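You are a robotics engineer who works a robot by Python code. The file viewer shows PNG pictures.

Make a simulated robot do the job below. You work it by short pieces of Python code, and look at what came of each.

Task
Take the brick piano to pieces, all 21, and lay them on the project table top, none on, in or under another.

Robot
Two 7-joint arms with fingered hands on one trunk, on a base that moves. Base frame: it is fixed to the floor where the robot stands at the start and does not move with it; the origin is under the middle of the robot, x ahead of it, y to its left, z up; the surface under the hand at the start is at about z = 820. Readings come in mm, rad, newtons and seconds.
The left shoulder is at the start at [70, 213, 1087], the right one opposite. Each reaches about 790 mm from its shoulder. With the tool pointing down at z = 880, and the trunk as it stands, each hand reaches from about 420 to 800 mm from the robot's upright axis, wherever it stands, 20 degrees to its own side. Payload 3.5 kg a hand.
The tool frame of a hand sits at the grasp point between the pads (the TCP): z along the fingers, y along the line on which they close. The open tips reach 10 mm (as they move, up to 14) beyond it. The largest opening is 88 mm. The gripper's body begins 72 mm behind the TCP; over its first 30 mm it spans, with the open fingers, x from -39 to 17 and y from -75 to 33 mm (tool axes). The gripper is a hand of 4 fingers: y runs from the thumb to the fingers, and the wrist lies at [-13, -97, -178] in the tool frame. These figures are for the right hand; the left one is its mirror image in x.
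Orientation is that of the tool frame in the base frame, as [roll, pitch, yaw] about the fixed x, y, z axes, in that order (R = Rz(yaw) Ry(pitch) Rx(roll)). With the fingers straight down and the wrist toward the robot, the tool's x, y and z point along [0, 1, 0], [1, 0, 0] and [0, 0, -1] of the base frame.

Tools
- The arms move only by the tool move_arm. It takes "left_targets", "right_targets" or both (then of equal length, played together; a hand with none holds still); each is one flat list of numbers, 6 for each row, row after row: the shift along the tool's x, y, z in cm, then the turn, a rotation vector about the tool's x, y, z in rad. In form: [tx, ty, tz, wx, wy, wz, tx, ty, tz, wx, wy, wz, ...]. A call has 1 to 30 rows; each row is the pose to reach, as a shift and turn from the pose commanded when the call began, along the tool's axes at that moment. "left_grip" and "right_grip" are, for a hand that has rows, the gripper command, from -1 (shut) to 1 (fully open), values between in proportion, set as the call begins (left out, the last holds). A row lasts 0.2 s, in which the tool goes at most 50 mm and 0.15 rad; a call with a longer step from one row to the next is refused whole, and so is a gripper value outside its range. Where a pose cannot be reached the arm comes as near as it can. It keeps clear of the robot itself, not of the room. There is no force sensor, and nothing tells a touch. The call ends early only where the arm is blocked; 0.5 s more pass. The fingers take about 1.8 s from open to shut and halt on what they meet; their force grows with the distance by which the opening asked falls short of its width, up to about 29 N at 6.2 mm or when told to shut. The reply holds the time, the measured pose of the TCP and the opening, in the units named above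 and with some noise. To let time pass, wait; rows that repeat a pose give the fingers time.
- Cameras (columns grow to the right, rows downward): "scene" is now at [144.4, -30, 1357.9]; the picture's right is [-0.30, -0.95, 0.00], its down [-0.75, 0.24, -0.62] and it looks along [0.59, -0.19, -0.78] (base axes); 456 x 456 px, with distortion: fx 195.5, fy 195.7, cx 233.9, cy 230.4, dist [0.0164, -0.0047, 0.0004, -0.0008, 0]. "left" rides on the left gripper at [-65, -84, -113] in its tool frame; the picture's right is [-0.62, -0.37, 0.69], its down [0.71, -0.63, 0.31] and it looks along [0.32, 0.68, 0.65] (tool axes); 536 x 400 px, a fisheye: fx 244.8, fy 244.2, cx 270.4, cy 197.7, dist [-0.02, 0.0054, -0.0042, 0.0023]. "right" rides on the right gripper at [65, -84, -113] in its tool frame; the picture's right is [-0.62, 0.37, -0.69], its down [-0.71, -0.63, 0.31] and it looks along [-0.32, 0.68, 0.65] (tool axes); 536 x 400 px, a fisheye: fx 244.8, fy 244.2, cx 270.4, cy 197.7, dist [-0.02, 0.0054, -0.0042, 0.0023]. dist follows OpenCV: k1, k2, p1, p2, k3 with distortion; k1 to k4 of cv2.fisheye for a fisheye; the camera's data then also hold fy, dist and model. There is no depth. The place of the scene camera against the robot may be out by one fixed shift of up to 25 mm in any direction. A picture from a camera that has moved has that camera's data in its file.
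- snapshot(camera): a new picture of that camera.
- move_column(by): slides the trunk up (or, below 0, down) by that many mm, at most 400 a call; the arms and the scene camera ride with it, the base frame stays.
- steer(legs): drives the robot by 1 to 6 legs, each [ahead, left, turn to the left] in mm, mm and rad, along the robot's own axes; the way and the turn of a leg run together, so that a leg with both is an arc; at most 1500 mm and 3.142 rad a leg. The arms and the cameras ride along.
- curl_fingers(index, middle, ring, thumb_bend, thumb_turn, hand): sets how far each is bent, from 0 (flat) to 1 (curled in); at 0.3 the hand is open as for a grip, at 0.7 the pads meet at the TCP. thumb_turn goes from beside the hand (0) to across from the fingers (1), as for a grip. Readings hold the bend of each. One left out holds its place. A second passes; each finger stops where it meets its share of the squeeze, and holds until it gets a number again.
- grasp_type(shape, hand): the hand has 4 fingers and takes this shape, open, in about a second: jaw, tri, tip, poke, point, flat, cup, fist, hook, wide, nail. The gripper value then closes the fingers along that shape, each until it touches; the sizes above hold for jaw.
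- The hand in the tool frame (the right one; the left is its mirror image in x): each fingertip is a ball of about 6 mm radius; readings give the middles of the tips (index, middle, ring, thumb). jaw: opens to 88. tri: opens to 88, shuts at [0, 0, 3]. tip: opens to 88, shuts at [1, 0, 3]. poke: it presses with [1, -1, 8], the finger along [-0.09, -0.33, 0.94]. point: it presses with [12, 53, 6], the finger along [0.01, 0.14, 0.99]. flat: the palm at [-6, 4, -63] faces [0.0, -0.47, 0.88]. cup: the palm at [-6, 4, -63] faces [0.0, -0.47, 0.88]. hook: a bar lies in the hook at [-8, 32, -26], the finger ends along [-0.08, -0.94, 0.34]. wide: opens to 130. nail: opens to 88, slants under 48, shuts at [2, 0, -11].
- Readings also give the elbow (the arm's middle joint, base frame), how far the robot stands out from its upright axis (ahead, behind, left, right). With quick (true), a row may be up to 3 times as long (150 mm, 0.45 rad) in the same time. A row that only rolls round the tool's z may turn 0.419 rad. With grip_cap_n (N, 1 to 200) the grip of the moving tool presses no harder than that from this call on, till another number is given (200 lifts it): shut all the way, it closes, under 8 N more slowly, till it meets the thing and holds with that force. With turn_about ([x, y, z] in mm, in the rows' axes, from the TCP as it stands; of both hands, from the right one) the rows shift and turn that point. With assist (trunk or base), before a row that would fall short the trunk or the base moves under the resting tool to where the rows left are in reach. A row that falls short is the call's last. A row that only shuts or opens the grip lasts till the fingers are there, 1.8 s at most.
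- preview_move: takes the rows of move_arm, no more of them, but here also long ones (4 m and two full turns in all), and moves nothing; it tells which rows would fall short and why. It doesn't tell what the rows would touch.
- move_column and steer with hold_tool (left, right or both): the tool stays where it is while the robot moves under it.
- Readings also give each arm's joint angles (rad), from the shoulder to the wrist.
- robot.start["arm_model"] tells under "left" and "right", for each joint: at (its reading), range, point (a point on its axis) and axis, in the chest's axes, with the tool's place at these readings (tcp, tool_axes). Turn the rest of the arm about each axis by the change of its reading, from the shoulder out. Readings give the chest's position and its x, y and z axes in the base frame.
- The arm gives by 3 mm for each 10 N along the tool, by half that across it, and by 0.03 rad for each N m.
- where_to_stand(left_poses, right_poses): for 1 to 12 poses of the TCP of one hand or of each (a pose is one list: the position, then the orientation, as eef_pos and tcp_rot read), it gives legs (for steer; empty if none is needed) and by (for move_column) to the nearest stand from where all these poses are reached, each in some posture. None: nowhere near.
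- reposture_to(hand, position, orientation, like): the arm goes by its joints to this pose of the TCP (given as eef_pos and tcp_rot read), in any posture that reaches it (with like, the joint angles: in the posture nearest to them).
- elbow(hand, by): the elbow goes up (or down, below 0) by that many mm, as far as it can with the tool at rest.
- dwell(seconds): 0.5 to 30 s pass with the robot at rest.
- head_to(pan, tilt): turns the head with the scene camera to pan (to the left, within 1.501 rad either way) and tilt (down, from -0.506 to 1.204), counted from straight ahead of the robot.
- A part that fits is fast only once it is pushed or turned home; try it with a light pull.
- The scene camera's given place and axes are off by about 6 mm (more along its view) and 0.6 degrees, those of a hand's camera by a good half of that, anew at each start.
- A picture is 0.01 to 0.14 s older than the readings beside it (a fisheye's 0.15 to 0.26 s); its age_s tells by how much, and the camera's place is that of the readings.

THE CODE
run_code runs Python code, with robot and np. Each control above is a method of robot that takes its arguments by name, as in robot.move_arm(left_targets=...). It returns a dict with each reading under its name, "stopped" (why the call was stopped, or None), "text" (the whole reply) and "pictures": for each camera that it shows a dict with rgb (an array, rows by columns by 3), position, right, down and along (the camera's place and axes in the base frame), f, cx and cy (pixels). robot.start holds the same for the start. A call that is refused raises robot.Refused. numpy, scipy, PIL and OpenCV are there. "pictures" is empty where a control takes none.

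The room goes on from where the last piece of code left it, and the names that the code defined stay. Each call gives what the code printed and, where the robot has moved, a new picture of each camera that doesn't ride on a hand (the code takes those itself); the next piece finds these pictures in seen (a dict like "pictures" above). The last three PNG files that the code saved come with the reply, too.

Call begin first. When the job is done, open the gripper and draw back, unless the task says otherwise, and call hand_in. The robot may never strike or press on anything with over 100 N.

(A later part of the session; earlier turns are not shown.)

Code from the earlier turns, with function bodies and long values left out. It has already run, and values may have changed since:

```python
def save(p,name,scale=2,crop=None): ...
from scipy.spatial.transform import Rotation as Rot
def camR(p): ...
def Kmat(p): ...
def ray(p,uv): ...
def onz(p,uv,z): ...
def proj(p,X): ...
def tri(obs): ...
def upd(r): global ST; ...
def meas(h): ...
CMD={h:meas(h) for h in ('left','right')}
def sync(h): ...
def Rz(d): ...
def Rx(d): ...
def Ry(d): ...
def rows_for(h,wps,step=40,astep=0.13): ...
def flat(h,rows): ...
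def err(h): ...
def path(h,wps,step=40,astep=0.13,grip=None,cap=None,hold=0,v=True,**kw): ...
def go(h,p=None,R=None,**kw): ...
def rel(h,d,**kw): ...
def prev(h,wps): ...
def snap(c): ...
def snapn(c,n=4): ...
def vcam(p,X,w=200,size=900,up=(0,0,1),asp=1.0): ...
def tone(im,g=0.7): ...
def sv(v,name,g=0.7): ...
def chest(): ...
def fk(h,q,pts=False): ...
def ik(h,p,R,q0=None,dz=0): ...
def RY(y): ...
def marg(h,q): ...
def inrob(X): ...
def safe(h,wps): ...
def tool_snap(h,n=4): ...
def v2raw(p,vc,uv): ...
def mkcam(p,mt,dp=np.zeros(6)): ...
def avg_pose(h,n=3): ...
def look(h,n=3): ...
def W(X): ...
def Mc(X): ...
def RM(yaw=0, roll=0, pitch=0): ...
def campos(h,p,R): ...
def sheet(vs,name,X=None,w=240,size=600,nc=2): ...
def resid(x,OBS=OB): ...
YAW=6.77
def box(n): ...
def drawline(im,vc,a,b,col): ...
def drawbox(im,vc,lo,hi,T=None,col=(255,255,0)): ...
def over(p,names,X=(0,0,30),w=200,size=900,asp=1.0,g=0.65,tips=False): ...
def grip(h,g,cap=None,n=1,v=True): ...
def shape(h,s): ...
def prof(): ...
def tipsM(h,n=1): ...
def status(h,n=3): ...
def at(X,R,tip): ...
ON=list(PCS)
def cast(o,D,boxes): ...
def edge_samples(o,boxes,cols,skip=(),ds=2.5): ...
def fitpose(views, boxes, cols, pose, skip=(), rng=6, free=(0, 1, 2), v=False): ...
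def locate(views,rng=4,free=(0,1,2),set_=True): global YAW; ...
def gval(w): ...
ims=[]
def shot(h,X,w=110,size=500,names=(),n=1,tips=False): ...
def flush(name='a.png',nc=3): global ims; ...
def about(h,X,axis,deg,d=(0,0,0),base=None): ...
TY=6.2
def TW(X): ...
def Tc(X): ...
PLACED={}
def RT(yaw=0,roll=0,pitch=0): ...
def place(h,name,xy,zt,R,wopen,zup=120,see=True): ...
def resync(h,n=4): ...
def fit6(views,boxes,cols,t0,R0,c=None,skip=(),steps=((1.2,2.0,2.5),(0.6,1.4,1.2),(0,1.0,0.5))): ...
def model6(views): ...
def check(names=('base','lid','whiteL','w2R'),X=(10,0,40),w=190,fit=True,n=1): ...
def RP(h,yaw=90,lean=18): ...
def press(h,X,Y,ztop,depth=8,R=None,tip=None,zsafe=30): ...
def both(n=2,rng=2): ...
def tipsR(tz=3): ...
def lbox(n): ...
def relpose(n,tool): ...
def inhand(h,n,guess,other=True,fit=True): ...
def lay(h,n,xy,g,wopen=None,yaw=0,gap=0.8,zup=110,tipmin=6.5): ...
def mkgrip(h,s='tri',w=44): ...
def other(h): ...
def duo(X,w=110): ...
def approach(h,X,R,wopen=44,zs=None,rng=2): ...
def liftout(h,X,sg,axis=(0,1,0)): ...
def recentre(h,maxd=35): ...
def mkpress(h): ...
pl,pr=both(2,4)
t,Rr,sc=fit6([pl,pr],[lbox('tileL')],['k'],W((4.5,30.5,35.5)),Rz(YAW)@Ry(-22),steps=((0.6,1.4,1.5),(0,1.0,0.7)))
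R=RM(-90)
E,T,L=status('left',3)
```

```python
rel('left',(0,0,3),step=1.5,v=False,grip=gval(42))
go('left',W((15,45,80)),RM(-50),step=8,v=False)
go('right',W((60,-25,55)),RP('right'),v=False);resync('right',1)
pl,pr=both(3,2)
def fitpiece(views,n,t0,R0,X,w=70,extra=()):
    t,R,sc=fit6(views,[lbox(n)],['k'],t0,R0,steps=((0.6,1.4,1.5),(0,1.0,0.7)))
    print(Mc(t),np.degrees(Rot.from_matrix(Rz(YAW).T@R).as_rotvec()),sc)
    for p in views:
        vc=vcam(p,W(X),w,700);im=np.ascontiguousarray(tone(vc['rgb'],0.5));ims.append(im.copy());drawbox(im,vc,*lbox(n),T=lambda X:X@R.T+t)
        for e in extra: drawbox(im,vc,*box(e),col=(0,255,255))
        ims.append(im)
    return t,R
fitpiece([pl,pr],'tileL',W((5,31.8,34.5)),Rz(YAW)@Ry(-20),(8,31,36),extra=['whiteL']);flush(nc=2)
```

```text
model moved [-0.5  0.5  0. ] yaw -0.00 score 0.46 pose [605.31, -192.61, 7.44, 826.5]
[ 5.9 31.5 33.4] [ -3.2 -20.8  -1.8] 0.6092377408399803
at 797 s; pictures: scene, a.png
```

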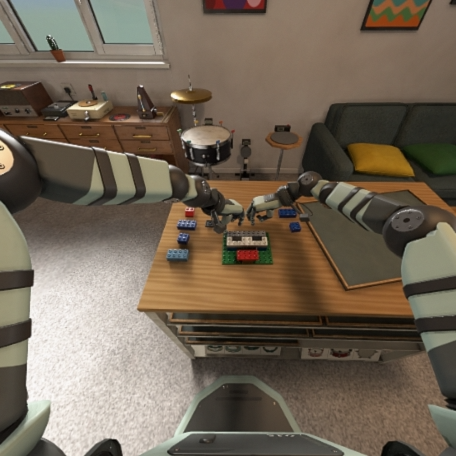

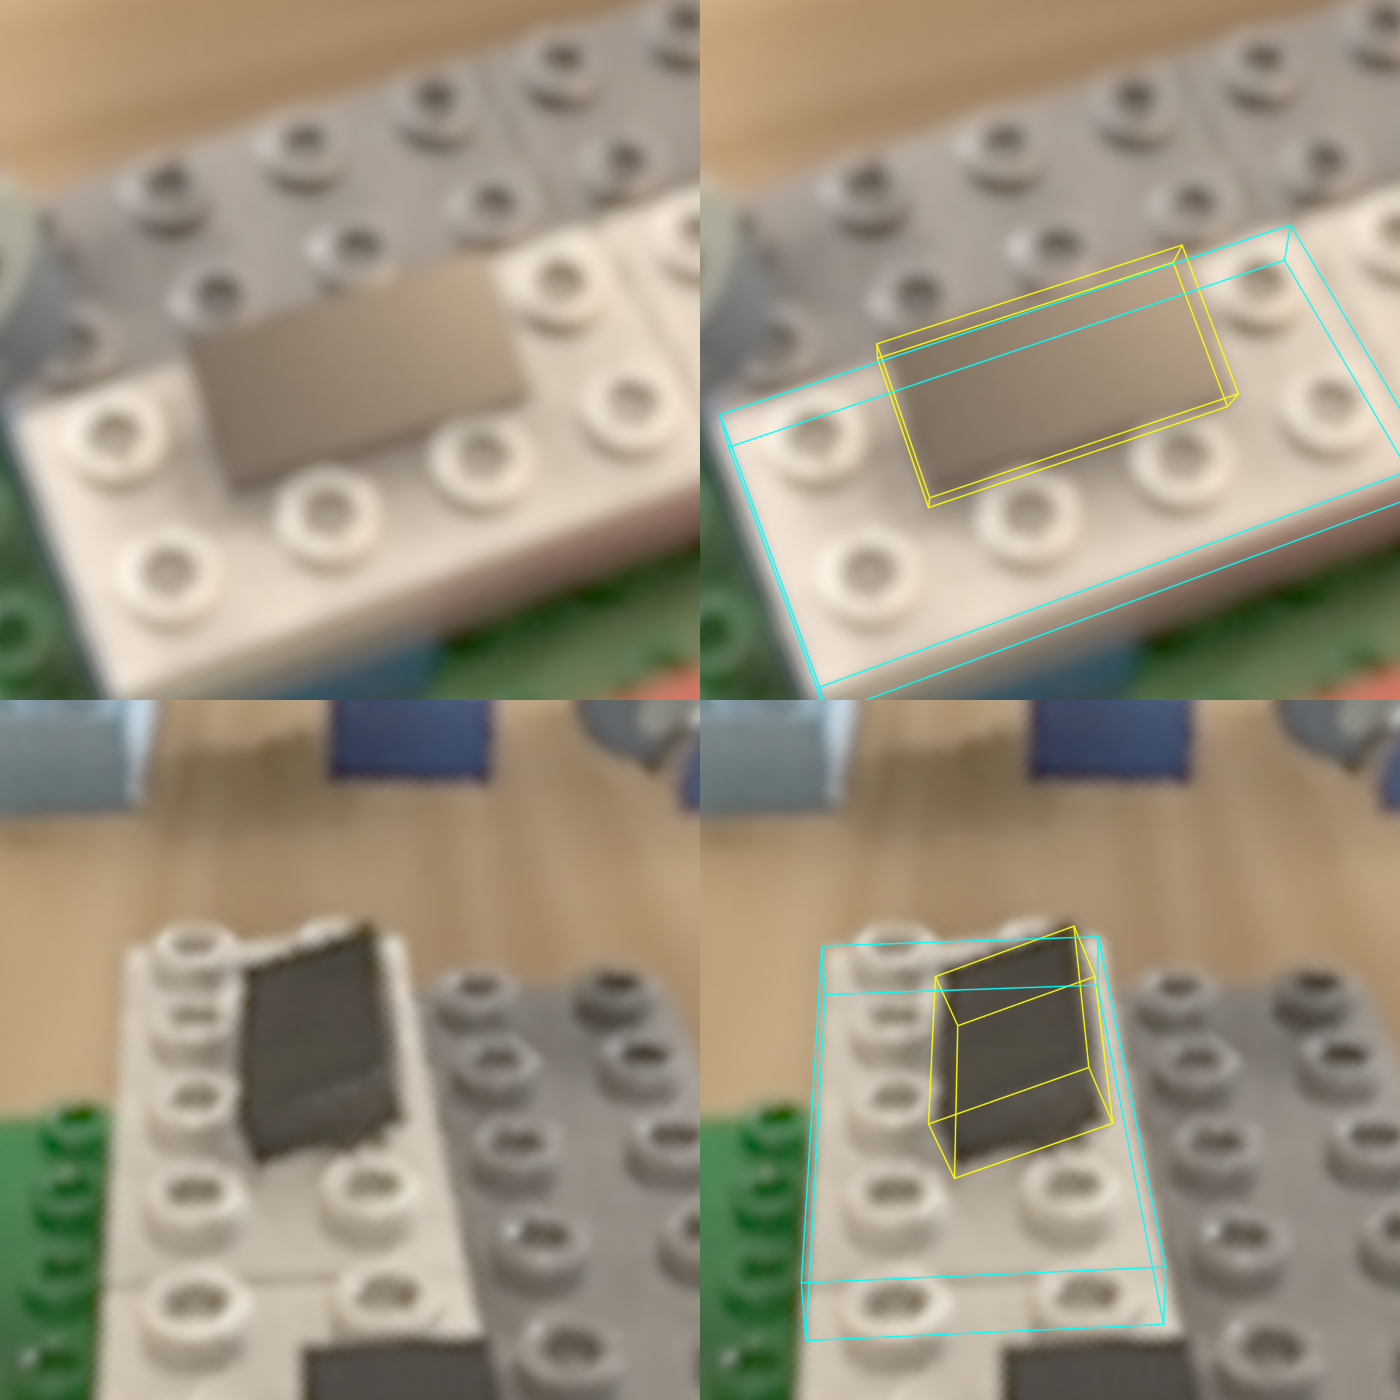

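```python
go('right',W((50,-70,65)),RP('right'),v=False)
R=RM(-90)
go('left',at((9,31.8,70),R,(0,0,3)),R,v=False,grip=gval(40),cap=200);resync('left',2)
go('left',at((9,31.8,48),R,(0,0,3)),R,step=6,v=False);E,T,L=status('left',3)
go('left',at(np.array((9.3,31.8,42.6))-E,R,(0,0,3)),R,step=3,v=False);status('left',3)
grip('left',gval(24),cap=10,n=4);status('left',2)
duo((8,31,38),80);flush(nc=2)
```

```text
left cmd [ 9.  31.8 51. ] err [ 0.8 -1.3  0.5] ang [-0.   0.2 -0.2] open 39.7 | idx [10.1  4.7 47.3] mid [16.8 33.7 92.2] th [ 9.2 57.1 49.9] | loc [ 0.4 25.8  4.2] [ -0.7 -26.6   1.6]
left cmd [ 8.5 33.1 45.1] err [ 1.2 -0.5  0.9] ang [-0.   0.2 -0.1] open 39.7 | idx [10.   6.8 41.8] mid [16.6 35.8 86.7] th [ 9.1 59.2 44.4] | loc [ 0.4 25.8  4.2] [ -0.7 -26.6   1.6]
left grip -0.4545454545454546 open 26.5 tips [[-1.0, 16.8, 3.0], [6.2, -2.9, -46.1], [21.7, -5.3, -51.7], [0.2, -18.8, 2.3]] bend [0.6, 0.98, 0.99, 0.57, 1.0] None
left cmd [ 8.5 33.1 45.1] err [ 1.  -2.1  2.8] ang [-0.2 -0.1 -0.2] open 26.2 | idx [ 8.4 14.2 45. ] mid [17.  34.5 93.9] th [ 9.7 49.8 45.5] | loc [-1.  16.8  3. ] [  0.2 -18.8   2.3]
at 809 s; pictures: scene, a.png
```

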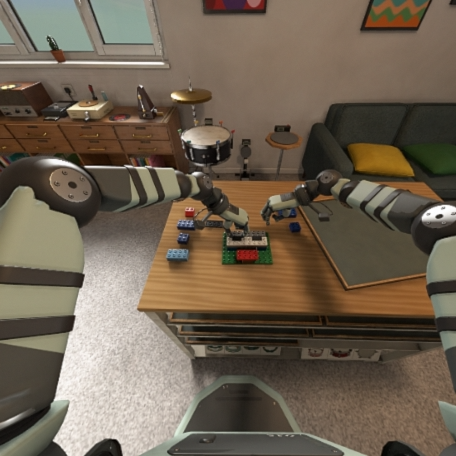

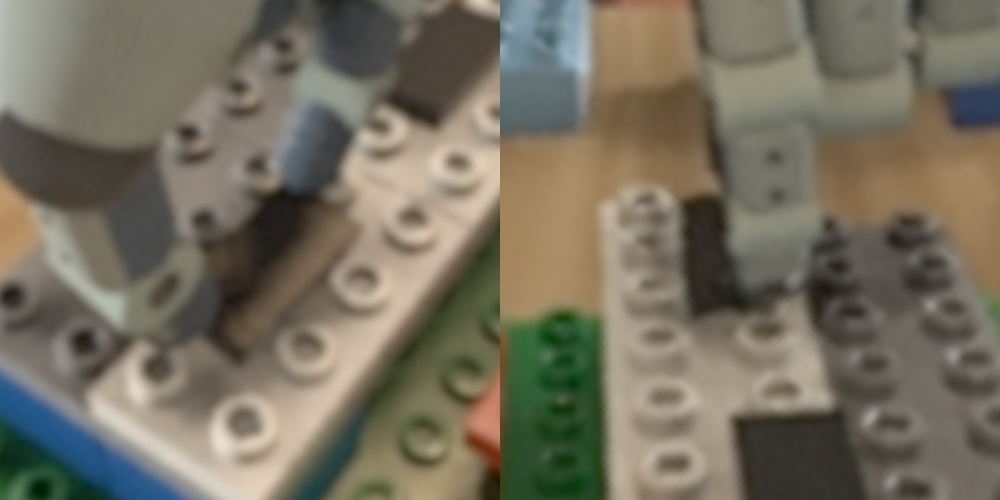

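```python
rel('left',(0,0,6),step=1.5,v=False,grip=gval(40),cap=200)
go('left',W((15,45,80)),RM(-30),step=8,v=False)
go('right',W((60,-25,52)),RP('right'),v=False);resync('right',1)
pl,pr=both(3,2)
fitpiece([pl,pr],'tileL',W((7,31.8,34)),Rz(YAW)@Ry(-8),(8,31,36),extra=['whiteL']);flush(nc=2)
```

```text
model moved [ 0.5 -0.   0. ] yaw 0.01 score 0.46 pose [605.8, -192.57, 7.45, 826.5]
[ 5.9 33.  32.8] [ -2.3 -18.8  -0.2] 0.7016285544372487
at 817 s; pictures: scene, a.png
```

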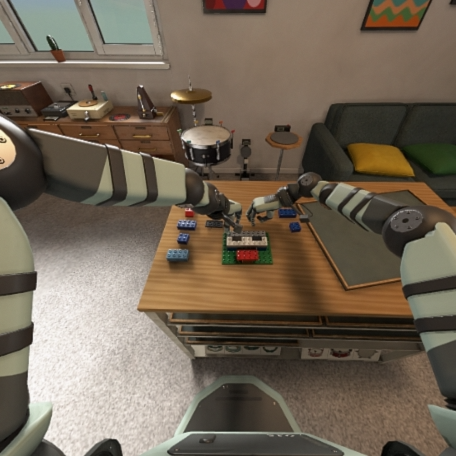

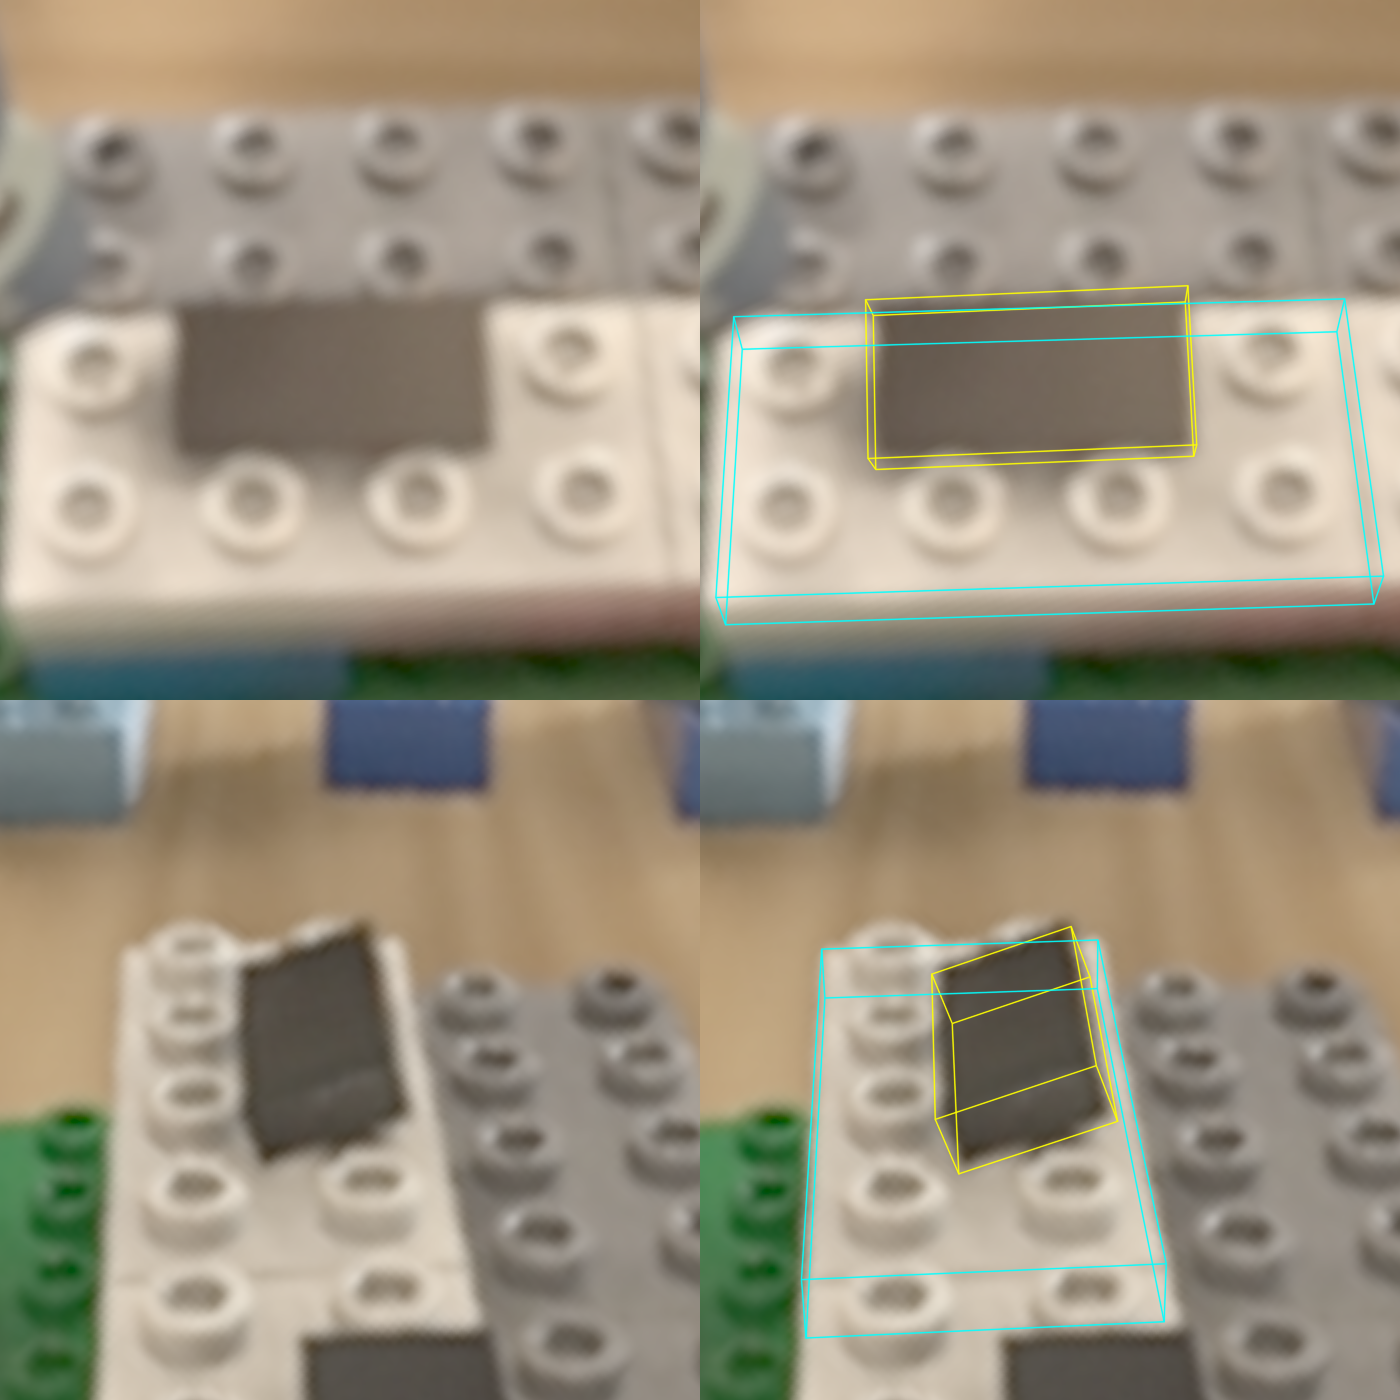

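```python
go('right',W((50,-70,65)),RP('right'),v=False)
R=RM(-90)
go('left',at((9.5,32,70),R,(0,0,3)),R,v=False,grip=gval(9));resync('left',2)
go('left',at((9.5,32,54),R,(0,0,3)),R,step=6,v=False);E,T,L=status('left',3)
go('left',at(np.array((9.5,32,46.3))-E,R,(0,0,3)),R,step=2,v=False);status('left',2);shot('right',(8,31,38),80)
rel('left',Rz(YAW)@[4.5,0,0],step=1.5,v=False);status('left',1);shot('right',(8,31,38),80)
rel('left',(0,0,10),step=2,v=False)
go('left',W((15,45,80)),RM(-30),step=8,v=False)
go('right',W((60,-25,52)),RP('right'),v=False);resync('right',1)
flush('b.png',2)
pl,pr=both(3,4)
fitpiece([pl,pr],'tileL',W((8,32,35)),Rz(YAW)@Ry(-4),(8,31,36),extra=['whiteL']);flush(nc=2)
```

```text
left cmd [ 9.5 32.  57. ] err [-0.1  0.6 -0.4] ang [-0.2 -0.2 -0.2] open 9.0 | idx [ 7.3 22.6 53.1] mid [16.6 35.5 96. ] th [ 9.5 44.1 55.3] | loc [-2.1 10.   3.5] [  0.  -11.5   1.3]
left cmd [ 9.6 31.4 49.7] err [-0.4 -1.2  3. ] ang [-0.3 -0.2 -0.3] open 9.9 | idx [ 8.5 19.9 49.9] mid [16.3 33.1 92.1] th [ 9.2 41.7 51.3] | loc [-0.6 10.3  2.8] [  0.  -11.5   1.3]
left cmd [14.1 31.4 49.7] err [ 0.4 -0.3  2.6] ang [-0.4 -0.1 -0.4] open 8.6 | idx [14.  19.8 48.5] mid [21.7 34.2 91.7] th [14.5 42.6 50.9] | loc [-0.4 11.3  3.9] [  0.  -11.5   1.3]
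model moved [ 3.2 -1.2  0. ] yaw -0.26 score 0.45 pose [609.12, -193.29, 7.19, 826.5]
[10.9 31.9 33.3] [-1.6  2.7  1.9] 0.35452758251440697
at 837 s; pictures: scene, b.png, a.png
```

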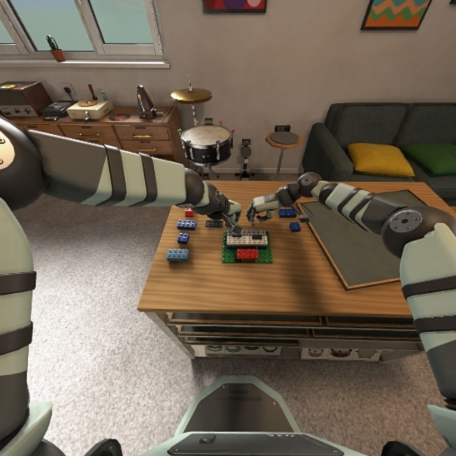

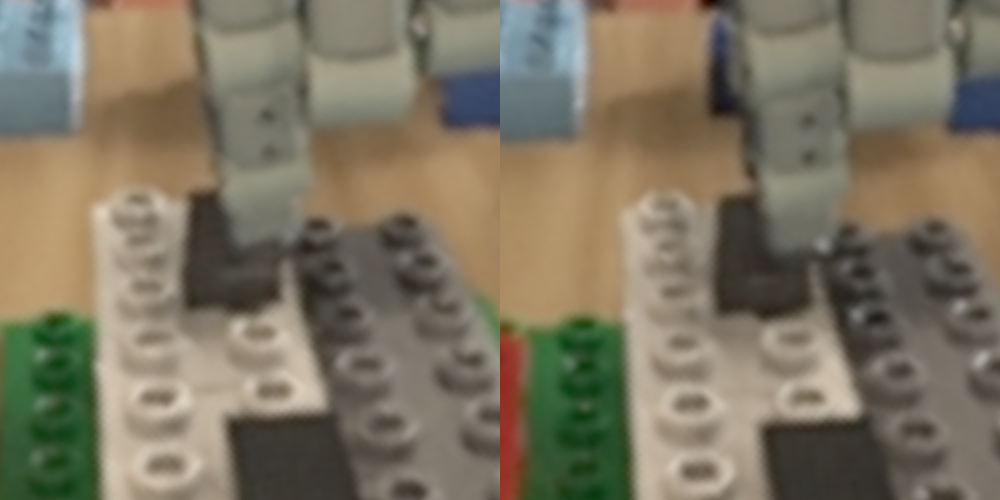

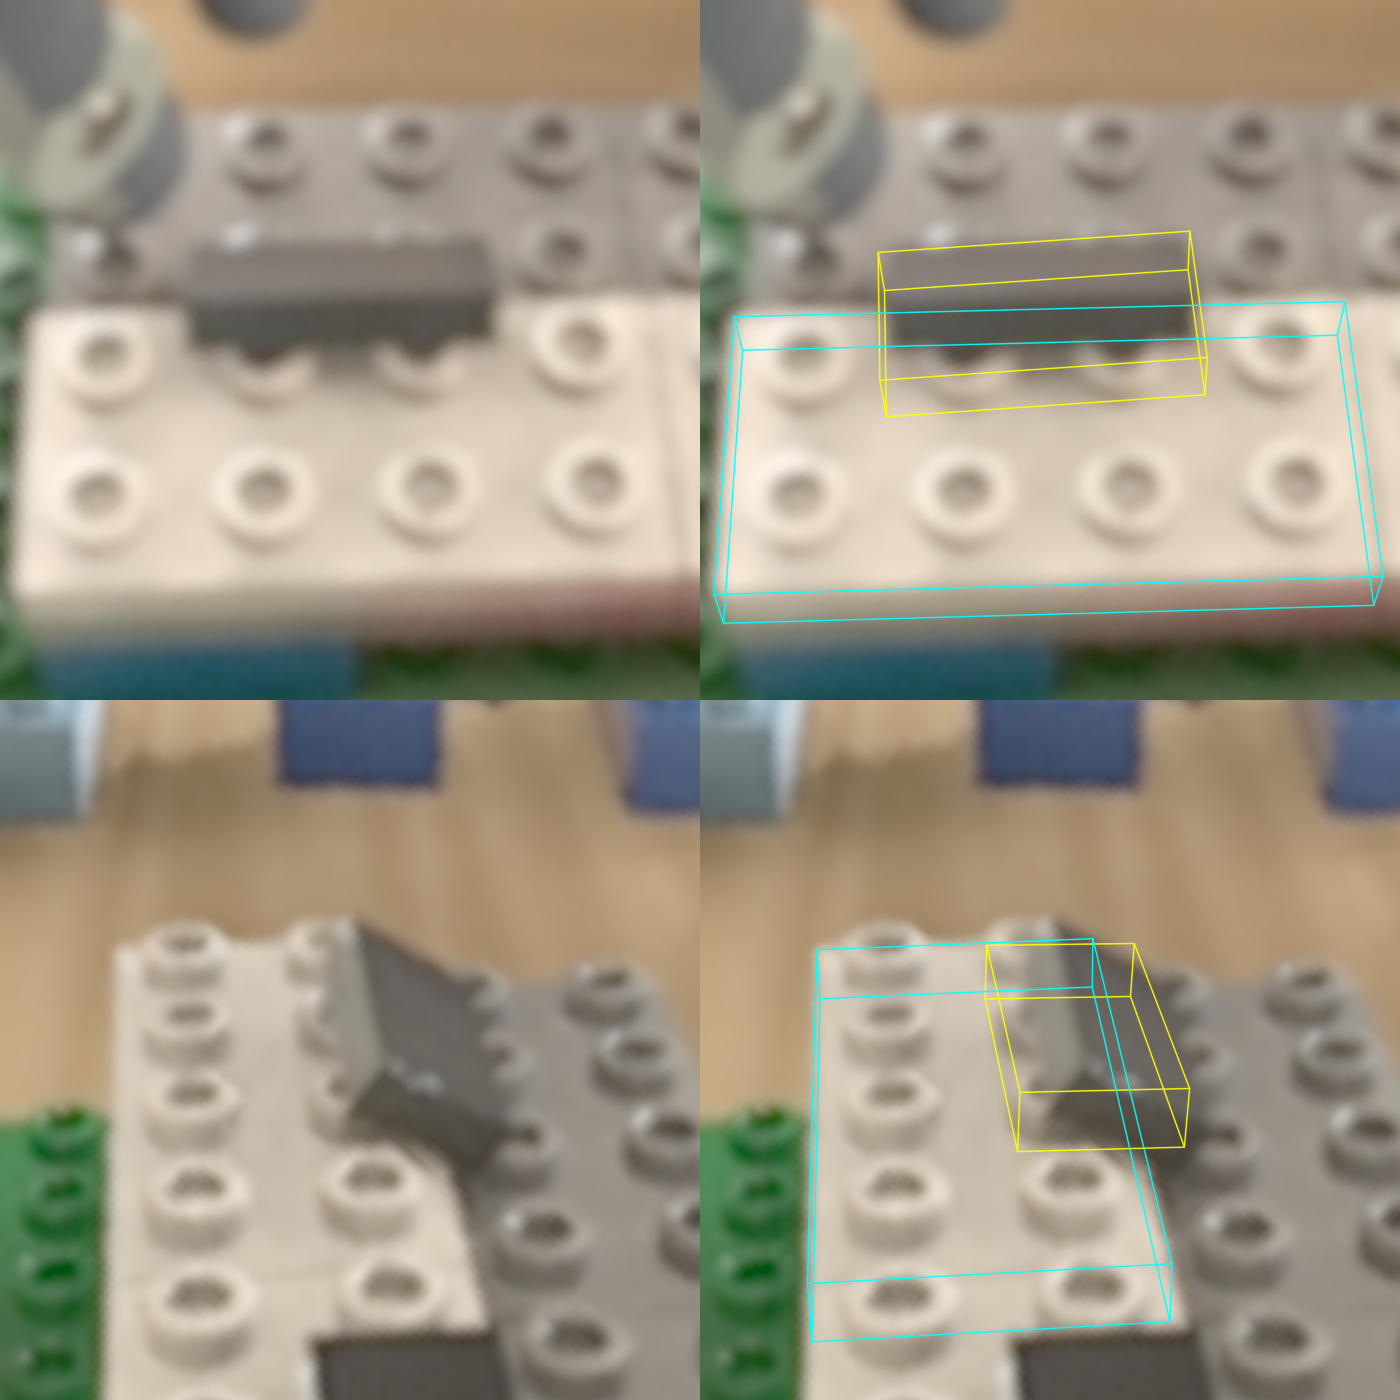

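```python
t,Rr=fitpiece([pl,pr],'tileL',W((14,32,34)),Rz(YAW)@Ry(32),(12,31,36),extra=['whiteL']);ims=[ims[1],ims[3]]
for c in ((-8,0,0),(-8,0,6.36),(8,0,0),(8,0,6.36)): print(Mc(t+Rr@c))
flush(nc=2)
```

```text
[12.8 31.8 33. ] [-0.2 33.5 -1.3] 0.47447770878365503
[ 6.1 32.  37.4]
[ 9.6 32.  42.7]
[19.4 31.6 28.6]
[23.  31.6 33.9]
at 837 s; pictures: a.png
```

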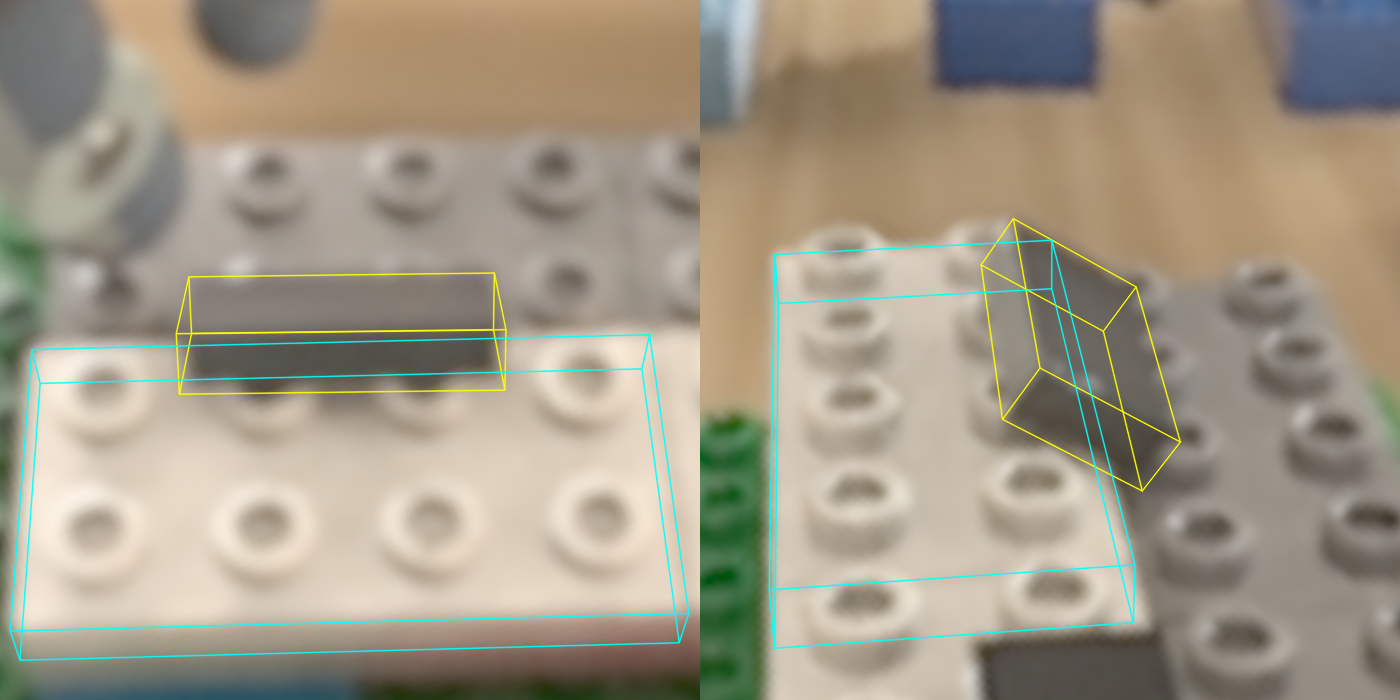

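```python
go('right',W((65,-45,60)),RP('right'),v=False)
R=RM(0,0,22)
approach('left',(15.9,31.8,39),R,zs=75,wopen=23)
go('left',at((15.9,31.8,47),R,(0,0,3)),R,step=6,v=False);E,T,L=status('left',3)
go('left',at(np.array((15.9,31.8,39.0))-E,R,(0,0,3)),R,step=3,v=False);status('left',2);duo((14,31,38),70)
grip('left',gval(8),cap=12,n=4);status('left',2);duo((14,31,38),70)
rel('left',(0,0,9),step=2,v=False);status('left',1);duo((14,31,44),70);flush(nc=2)
```

```text
left cmd [17.  31.8 49.8] err [-0.2  1.1 -1.3] ang [-0.1  0.1 -0. ] open 21.6 | idx [31.1 32.6 38.7] mid [28.3 41.5 86.4] th [-0.2 33.6 53.3] | loc [-0.3 16.9  3.7] [  0.7 -17.6   1.9]
left cmd [17.2 30.7 43.1] err [-0.9  1.   0.2] ang [-0.1  0.1 -0. ] open 22.1 | idx [31.  31.3 34.2] mid [27.9 40.3 81.2] th [-0.7 32.4 48.1] | loc [-0.3 17.   2.9] [  0.7 -17.6   1.9]
left grip -0.8181818181818181 open 11.0 tips [[-0.6, 7.8, 1.9], [6.6, -3.2, -44.9], [20.6, -5.3, -51.9], [0.0, -11.2, 2.0]] bend [0.7, 0.98, 0.99, 0.65, 1.0] None
left cmd [17.2 30.7 43.1] err [-0.8  0.1  0.8] ang [ 0.  -0.1  0. ] open 11.0 | idx [23.  30.2 39.2] mid [30.2 37.4 86.7] th [ 5.3 30.8 46.2] | loc [-0.6  7.8  1.9] [  0.  -11.2   2. ]
left cmd [17.2 30.7 52.1] err [-1.4  0.6 -0.9] ang [-0.1 -0.   0.2] open 8.0 | idx [24.1 30.5 44.3] mid [28.8 37.7 89.9] th [ 6.2 31.2 53.3] | loc [-0.8 10.3  3.3] [ 0.  -9.7  1.6]
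at 853 s; pictures: scene, a.png
```

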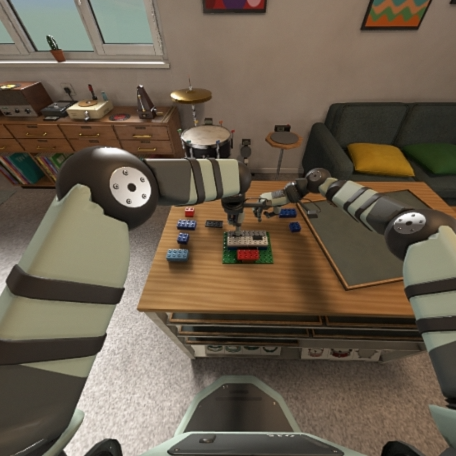

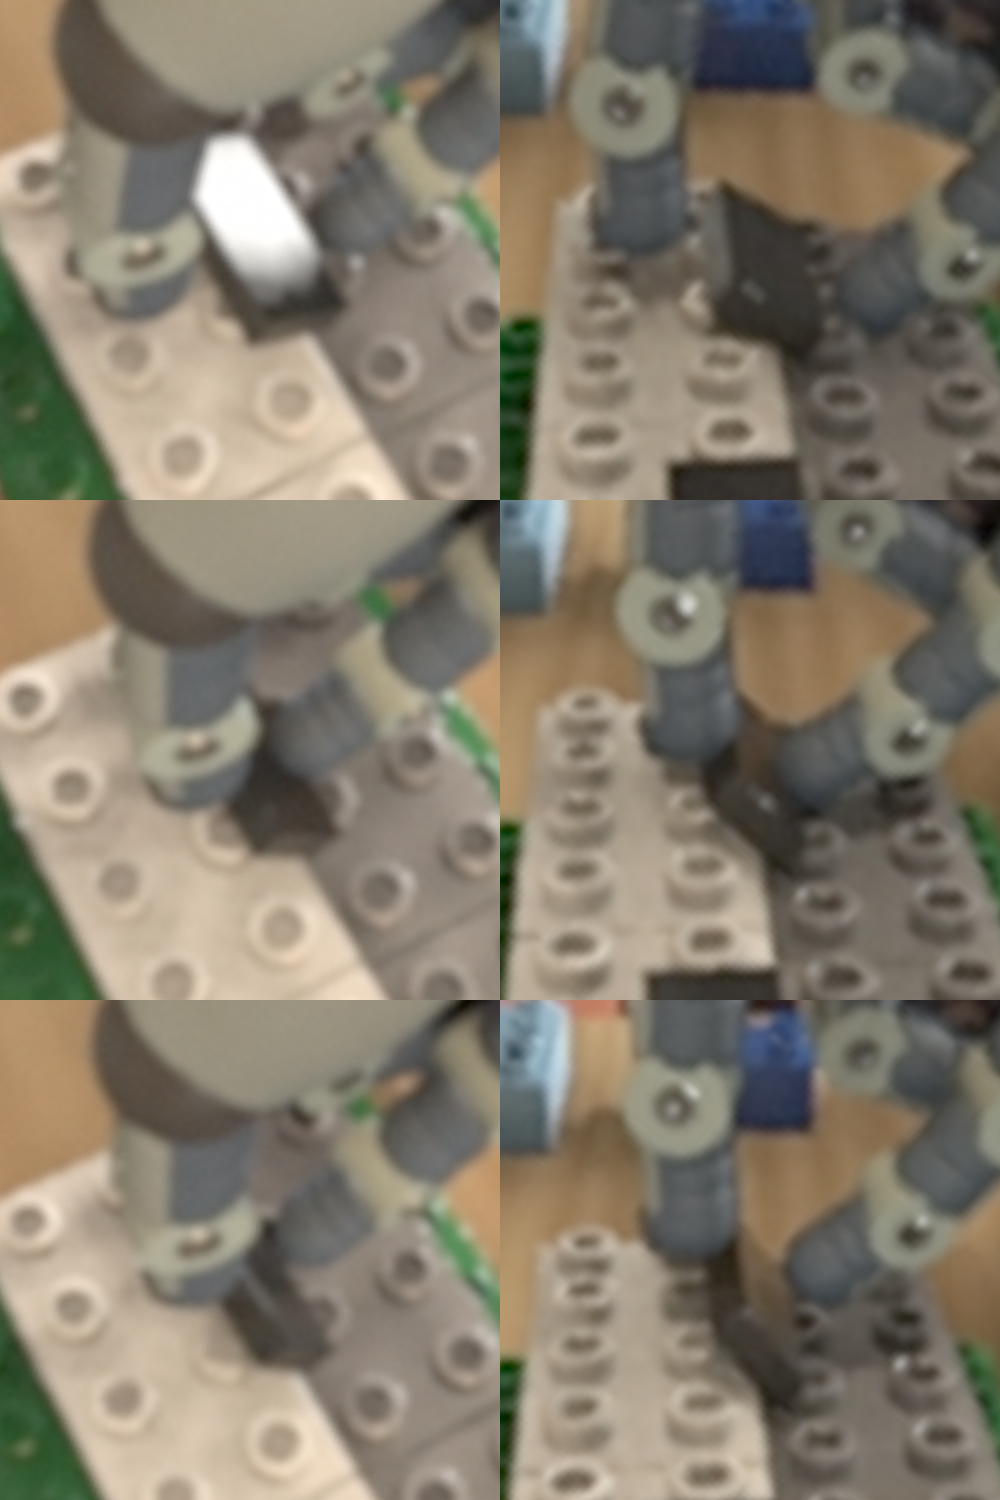

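```python
rel('left',(0,0,6),step=2,v=False,grip=gval(30),cap=200)
go('left',W((15,45,80)),RM(-40),step=8,v=False)
go('right',W((60,-25,52)),RP('right'),v=False);resync('right',1)
pl,pr=both(3,4)
t,Rr=fitpiece([pl,pr],'tileL',W((14,32,33)),Rz(YAW)@Ry(50),(12,31,36),extra=['whiteL'])
for c in ((-8,0,0),(-8,0,6.36),(8,0,0),(8,0,6.36)): print(Mc(t+Rr@c))
flush(nc=2)
```

```text
model moved [-1.8 -1.1  0. ] yaw 0.17 score 0.46 pose [607.5, -194.61, 7.36, 826.5]
[14.1 31.6 33.7] [-1.1 56.9 -0.5] 0.5435854517302855
[ 9.7 31.8 40.4]
[15.1 31.8 43.9]
[18.5 31.5 27. ]
[23.8 31.6 30.5]
at 860 s; pictures: scene, a.png
```

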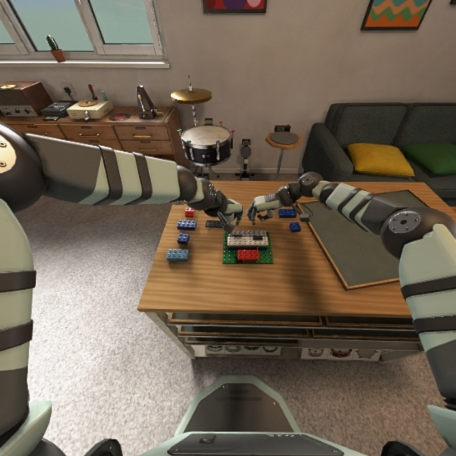

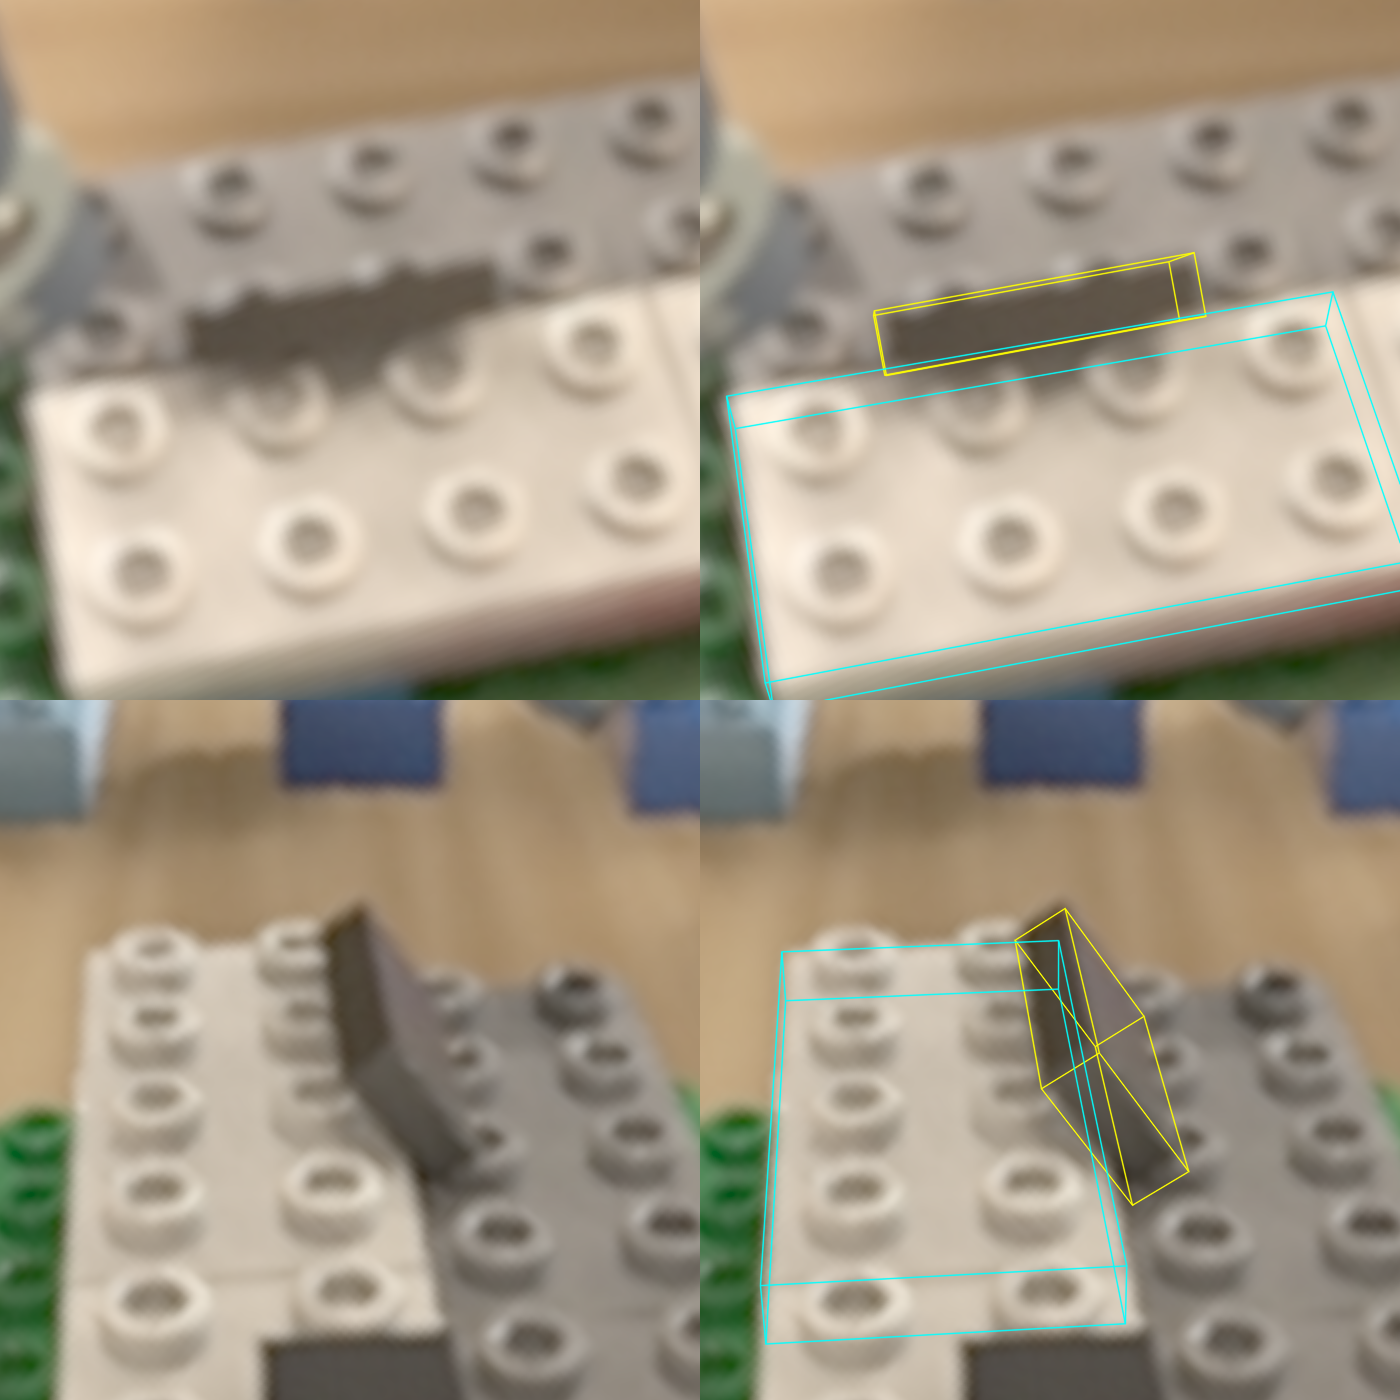

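```python
go('right',W((75,-40,58)),RP('right'),v=False)
R=RM(0,0,8)
approach('left',(18,31.8,41),R,zs=75,wopen=23)
go('left',at((18,31.8,48),R,(0,0,3)),R,step=6,v=False);E,T,L=status('left',3)
go('left',at(np.array((18,31.8,40.0))-E,R,(0,0,3)),R,step=3,v=False);status('left',2);duo((16,31,38),70)
grip('left',gval(12),cap=10,n=3);status('left',1);duo((16,31,38),70)
grip('left',gval(0),cap=10,n=3);status('left',1);duo((16,31,38),70);flush(nc=2)
```

```text
left cmd [18.4 31.8 51. ] err [-0.9 -0.6 -0.7] ang [-0.  -0.   0.2] open 19.7 | idx [33.5 31.2 43.9] mid [20.  38.4 88.9] th [-1.  31.8 49.2] | loc [-0.1 16.7  4.1] [  0.6 -18.2   3.6]
left cmd [19.3 32.4 43.7] err [-0.9 -1.3  0.8] ang [ 0.  -0.   0.2] open 19.7 | idx [34.3 31.1 38.1] mid [20.8 38.3 83.1] th [-0.2 31.7 43.4] | loc [-0.1 16.7  4.1] [  0.6 -18.2   3.6]
left grip -0.7272727272727273 open 9.8 tips [[-0.7, 8.2, 2.2], [7.0, -3.5, -43.9], [21.1, -5.7, -49.6], [-0.1, -8.9, 0.7]] bend [0.7, 0.96, 0.98, 0.65, 1.0] None
left cmd [19.3 32.4 43.7] err [-0.9 -1.3  0.9] ang [ 0.  -0.   0.2] open 12.1 | idx [25.5 30.1 41.1] mid [21.8 38.3 89.5] th [ 8.8 30.7 45. ] | loc [-1.   7.6  2.5] [-0.4 -9.5  0.9]
left grip -1.0 open 3.5 tips [[-0.5, 6.6, 3.2], [7.3, -3.7, -46.4], [20.7, -5.8, -53.1], [-0.4, -7.6, 2.7]] bend [0.7, 0.99, 1.0, 0.68, 1.0] None
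left cmd [19.3 32.4 43.7] err [-0.9 -1.3  0.8] ang [ 0.  -0.   0.2] open 3.4 | idx [24.5 30.6 40.4] mid [23.4 38.6 93.2] th [11.  31.5 43.8] | loc [-0.5  6.6  3.2] [ 0.4 -7.3  1.7]
at 877 s; pictures: scene, a.png
```

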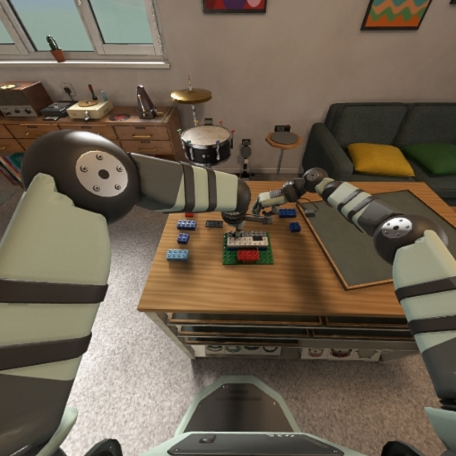

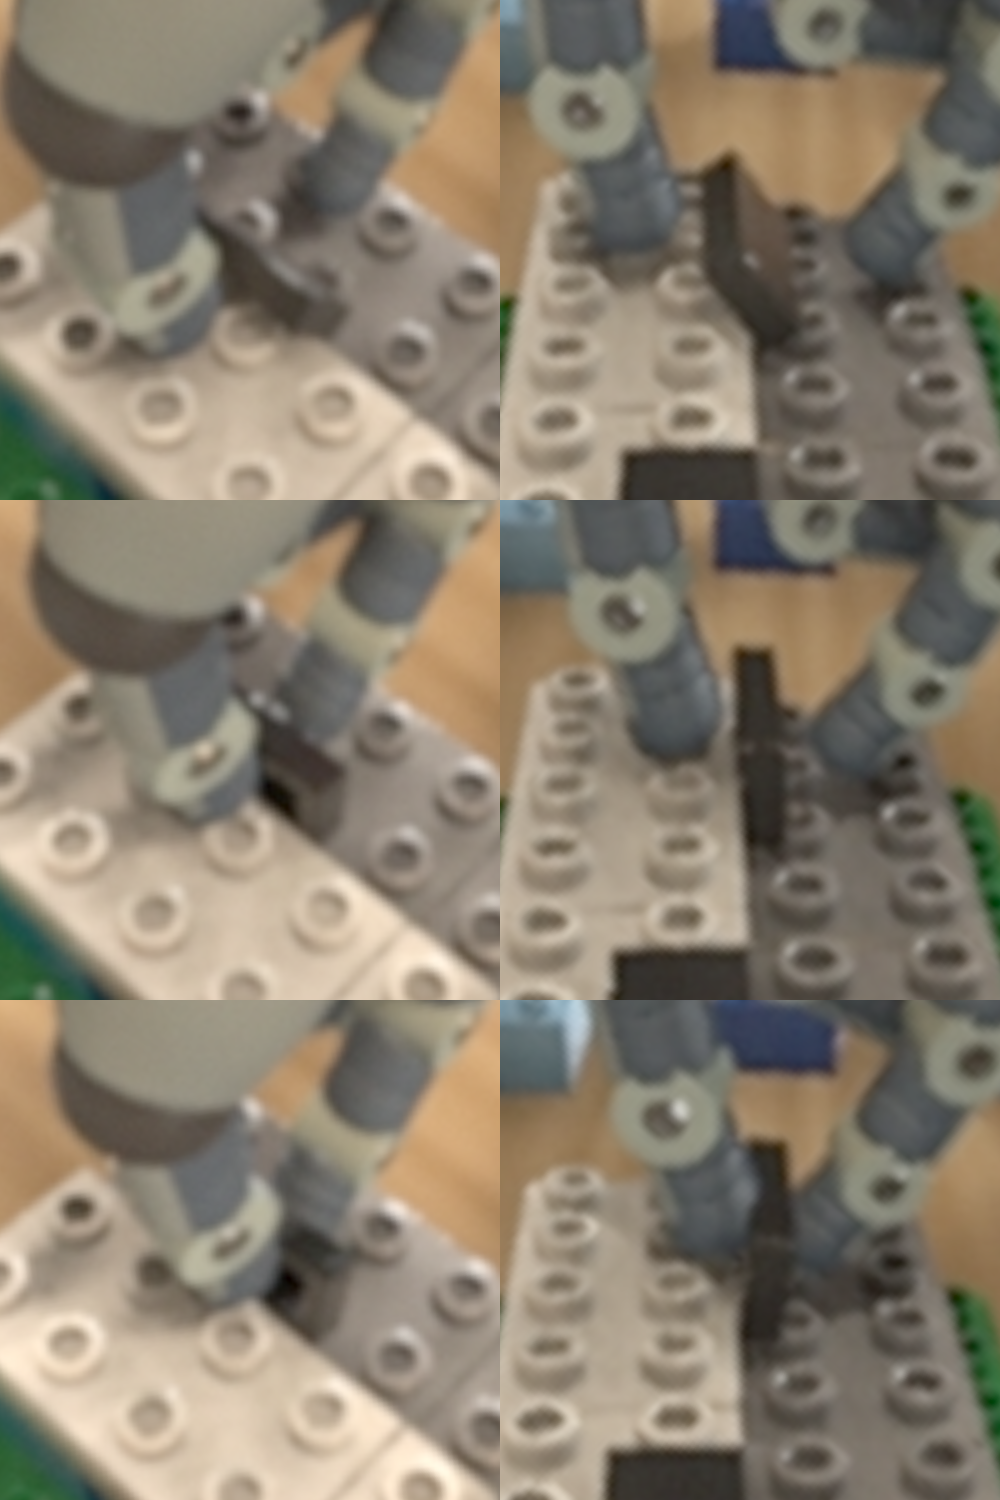

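```python
rel('left',(0,0,10),step=2,v=False);status('left',1);duo((16,31,46),70)
rel('left',(0,0,12),step=3,v=False);status('left',1);duo((16,31,58),70);flush(nc=2)
```

```text
left cmd [19.3 32.4 53.7] err [ 0.3 -0.7  0.5] ang [-0.1 -0.   0.2] open 3.4 | idx [25.7 31.2 50.1] mid [ 24.6  39.2 102.9] th [11.5 32.7 53.7] | loc [-0.5  6.6  3.2] [ 1.1 -8.   1.6]
left cmd [19.3 32.4 65.7] err [ 0.6 -1.8  1.4] ang [-0.1 -0.   0.2] open 4.4 | idx [26.  30.1 63. ] mid [ 24.9  38.2 115.8] th [12.4 30.9 65.5] | loc [-0.5  6.6  3.2] [ 0.3 -7.2  2.6]
at 883 s; pictures: scene, a.png
```

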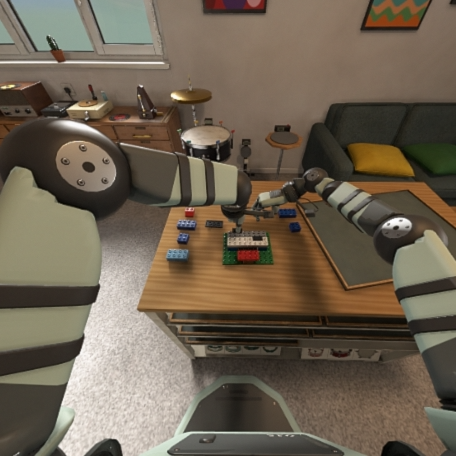

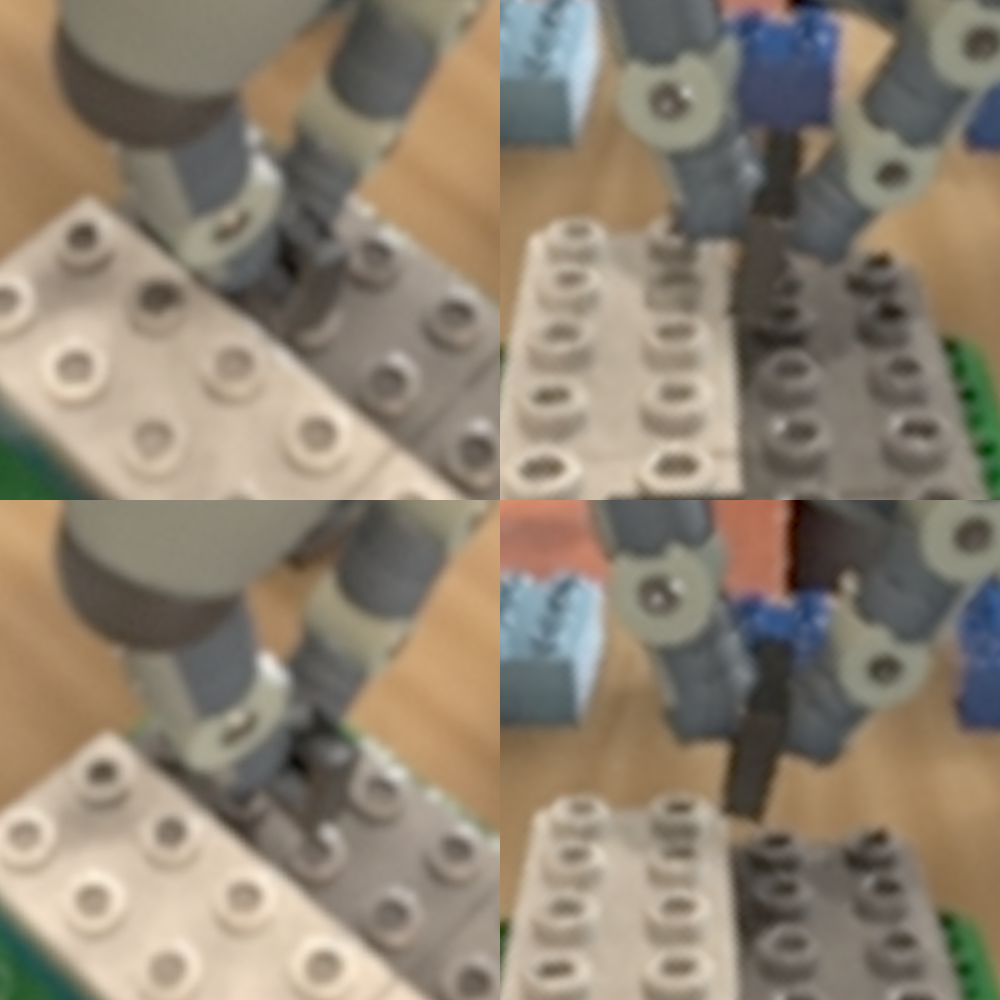

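```python
go('right',W((45,-80,80)),RP('right'),v=False)
R=RT(0,0,-32)
pl_=TW((165,130,2.8))-R@[0,0,15]
wp=[(CMD['left'][0]+[0,0,35],CMD['left'][1]),(pl_+[0,0,80],R),(pl_+[0,0,12],R)];safe('left',wp+[(pl_,R)]);path('left',wp,step=20,astep=0.08,v=False);resync('left',3)
go('left',pl_,R,step=3,v=False);print(Tc(W(status('left',2)[1])))
Xp=Mc(TW((160,130,5)));shot('left',Xp,80)
grip('left',gval(12),cap=200,n=2);shot('left',Xp,80)
rel('left',Rz(TY)@[-12,0,10],step=3,v=False);rel('left',(0,0,30),step=10,v=False);shot('left',Xp,100)
PLACED['tileL']=(160,130);flush()
```

```text
left cmd [174.7 129.5   9.1] err [-0.1  1.   0.8] ang [ 0.4 -0.1 -0.1] open 3.8 | idx [181.6 128.9  10.6] mid [147.4 138.   49.9] th [168.5 127.7   3.6] | loc [-1.4  6.3  3.1] [-2.8 -8.4  2.2]
[[163.9 129.5  17. ]
 [129.6 138.   56.3]
 [124.5 151.6  60.5]
 [150.9 128.2  10. ]]
left grip -0.7272727272727273 open 11.0 tips [[0.2, 12.9, 4.3], [7.1, -2.6, -41.6], [20.7, -6.2, -46.4], [0.0, -12.0, 2.1]] bend [0.64, 0.94, 0.95, 0.65, 1.0] None
at 897 s; pictures: scene, a.png
```

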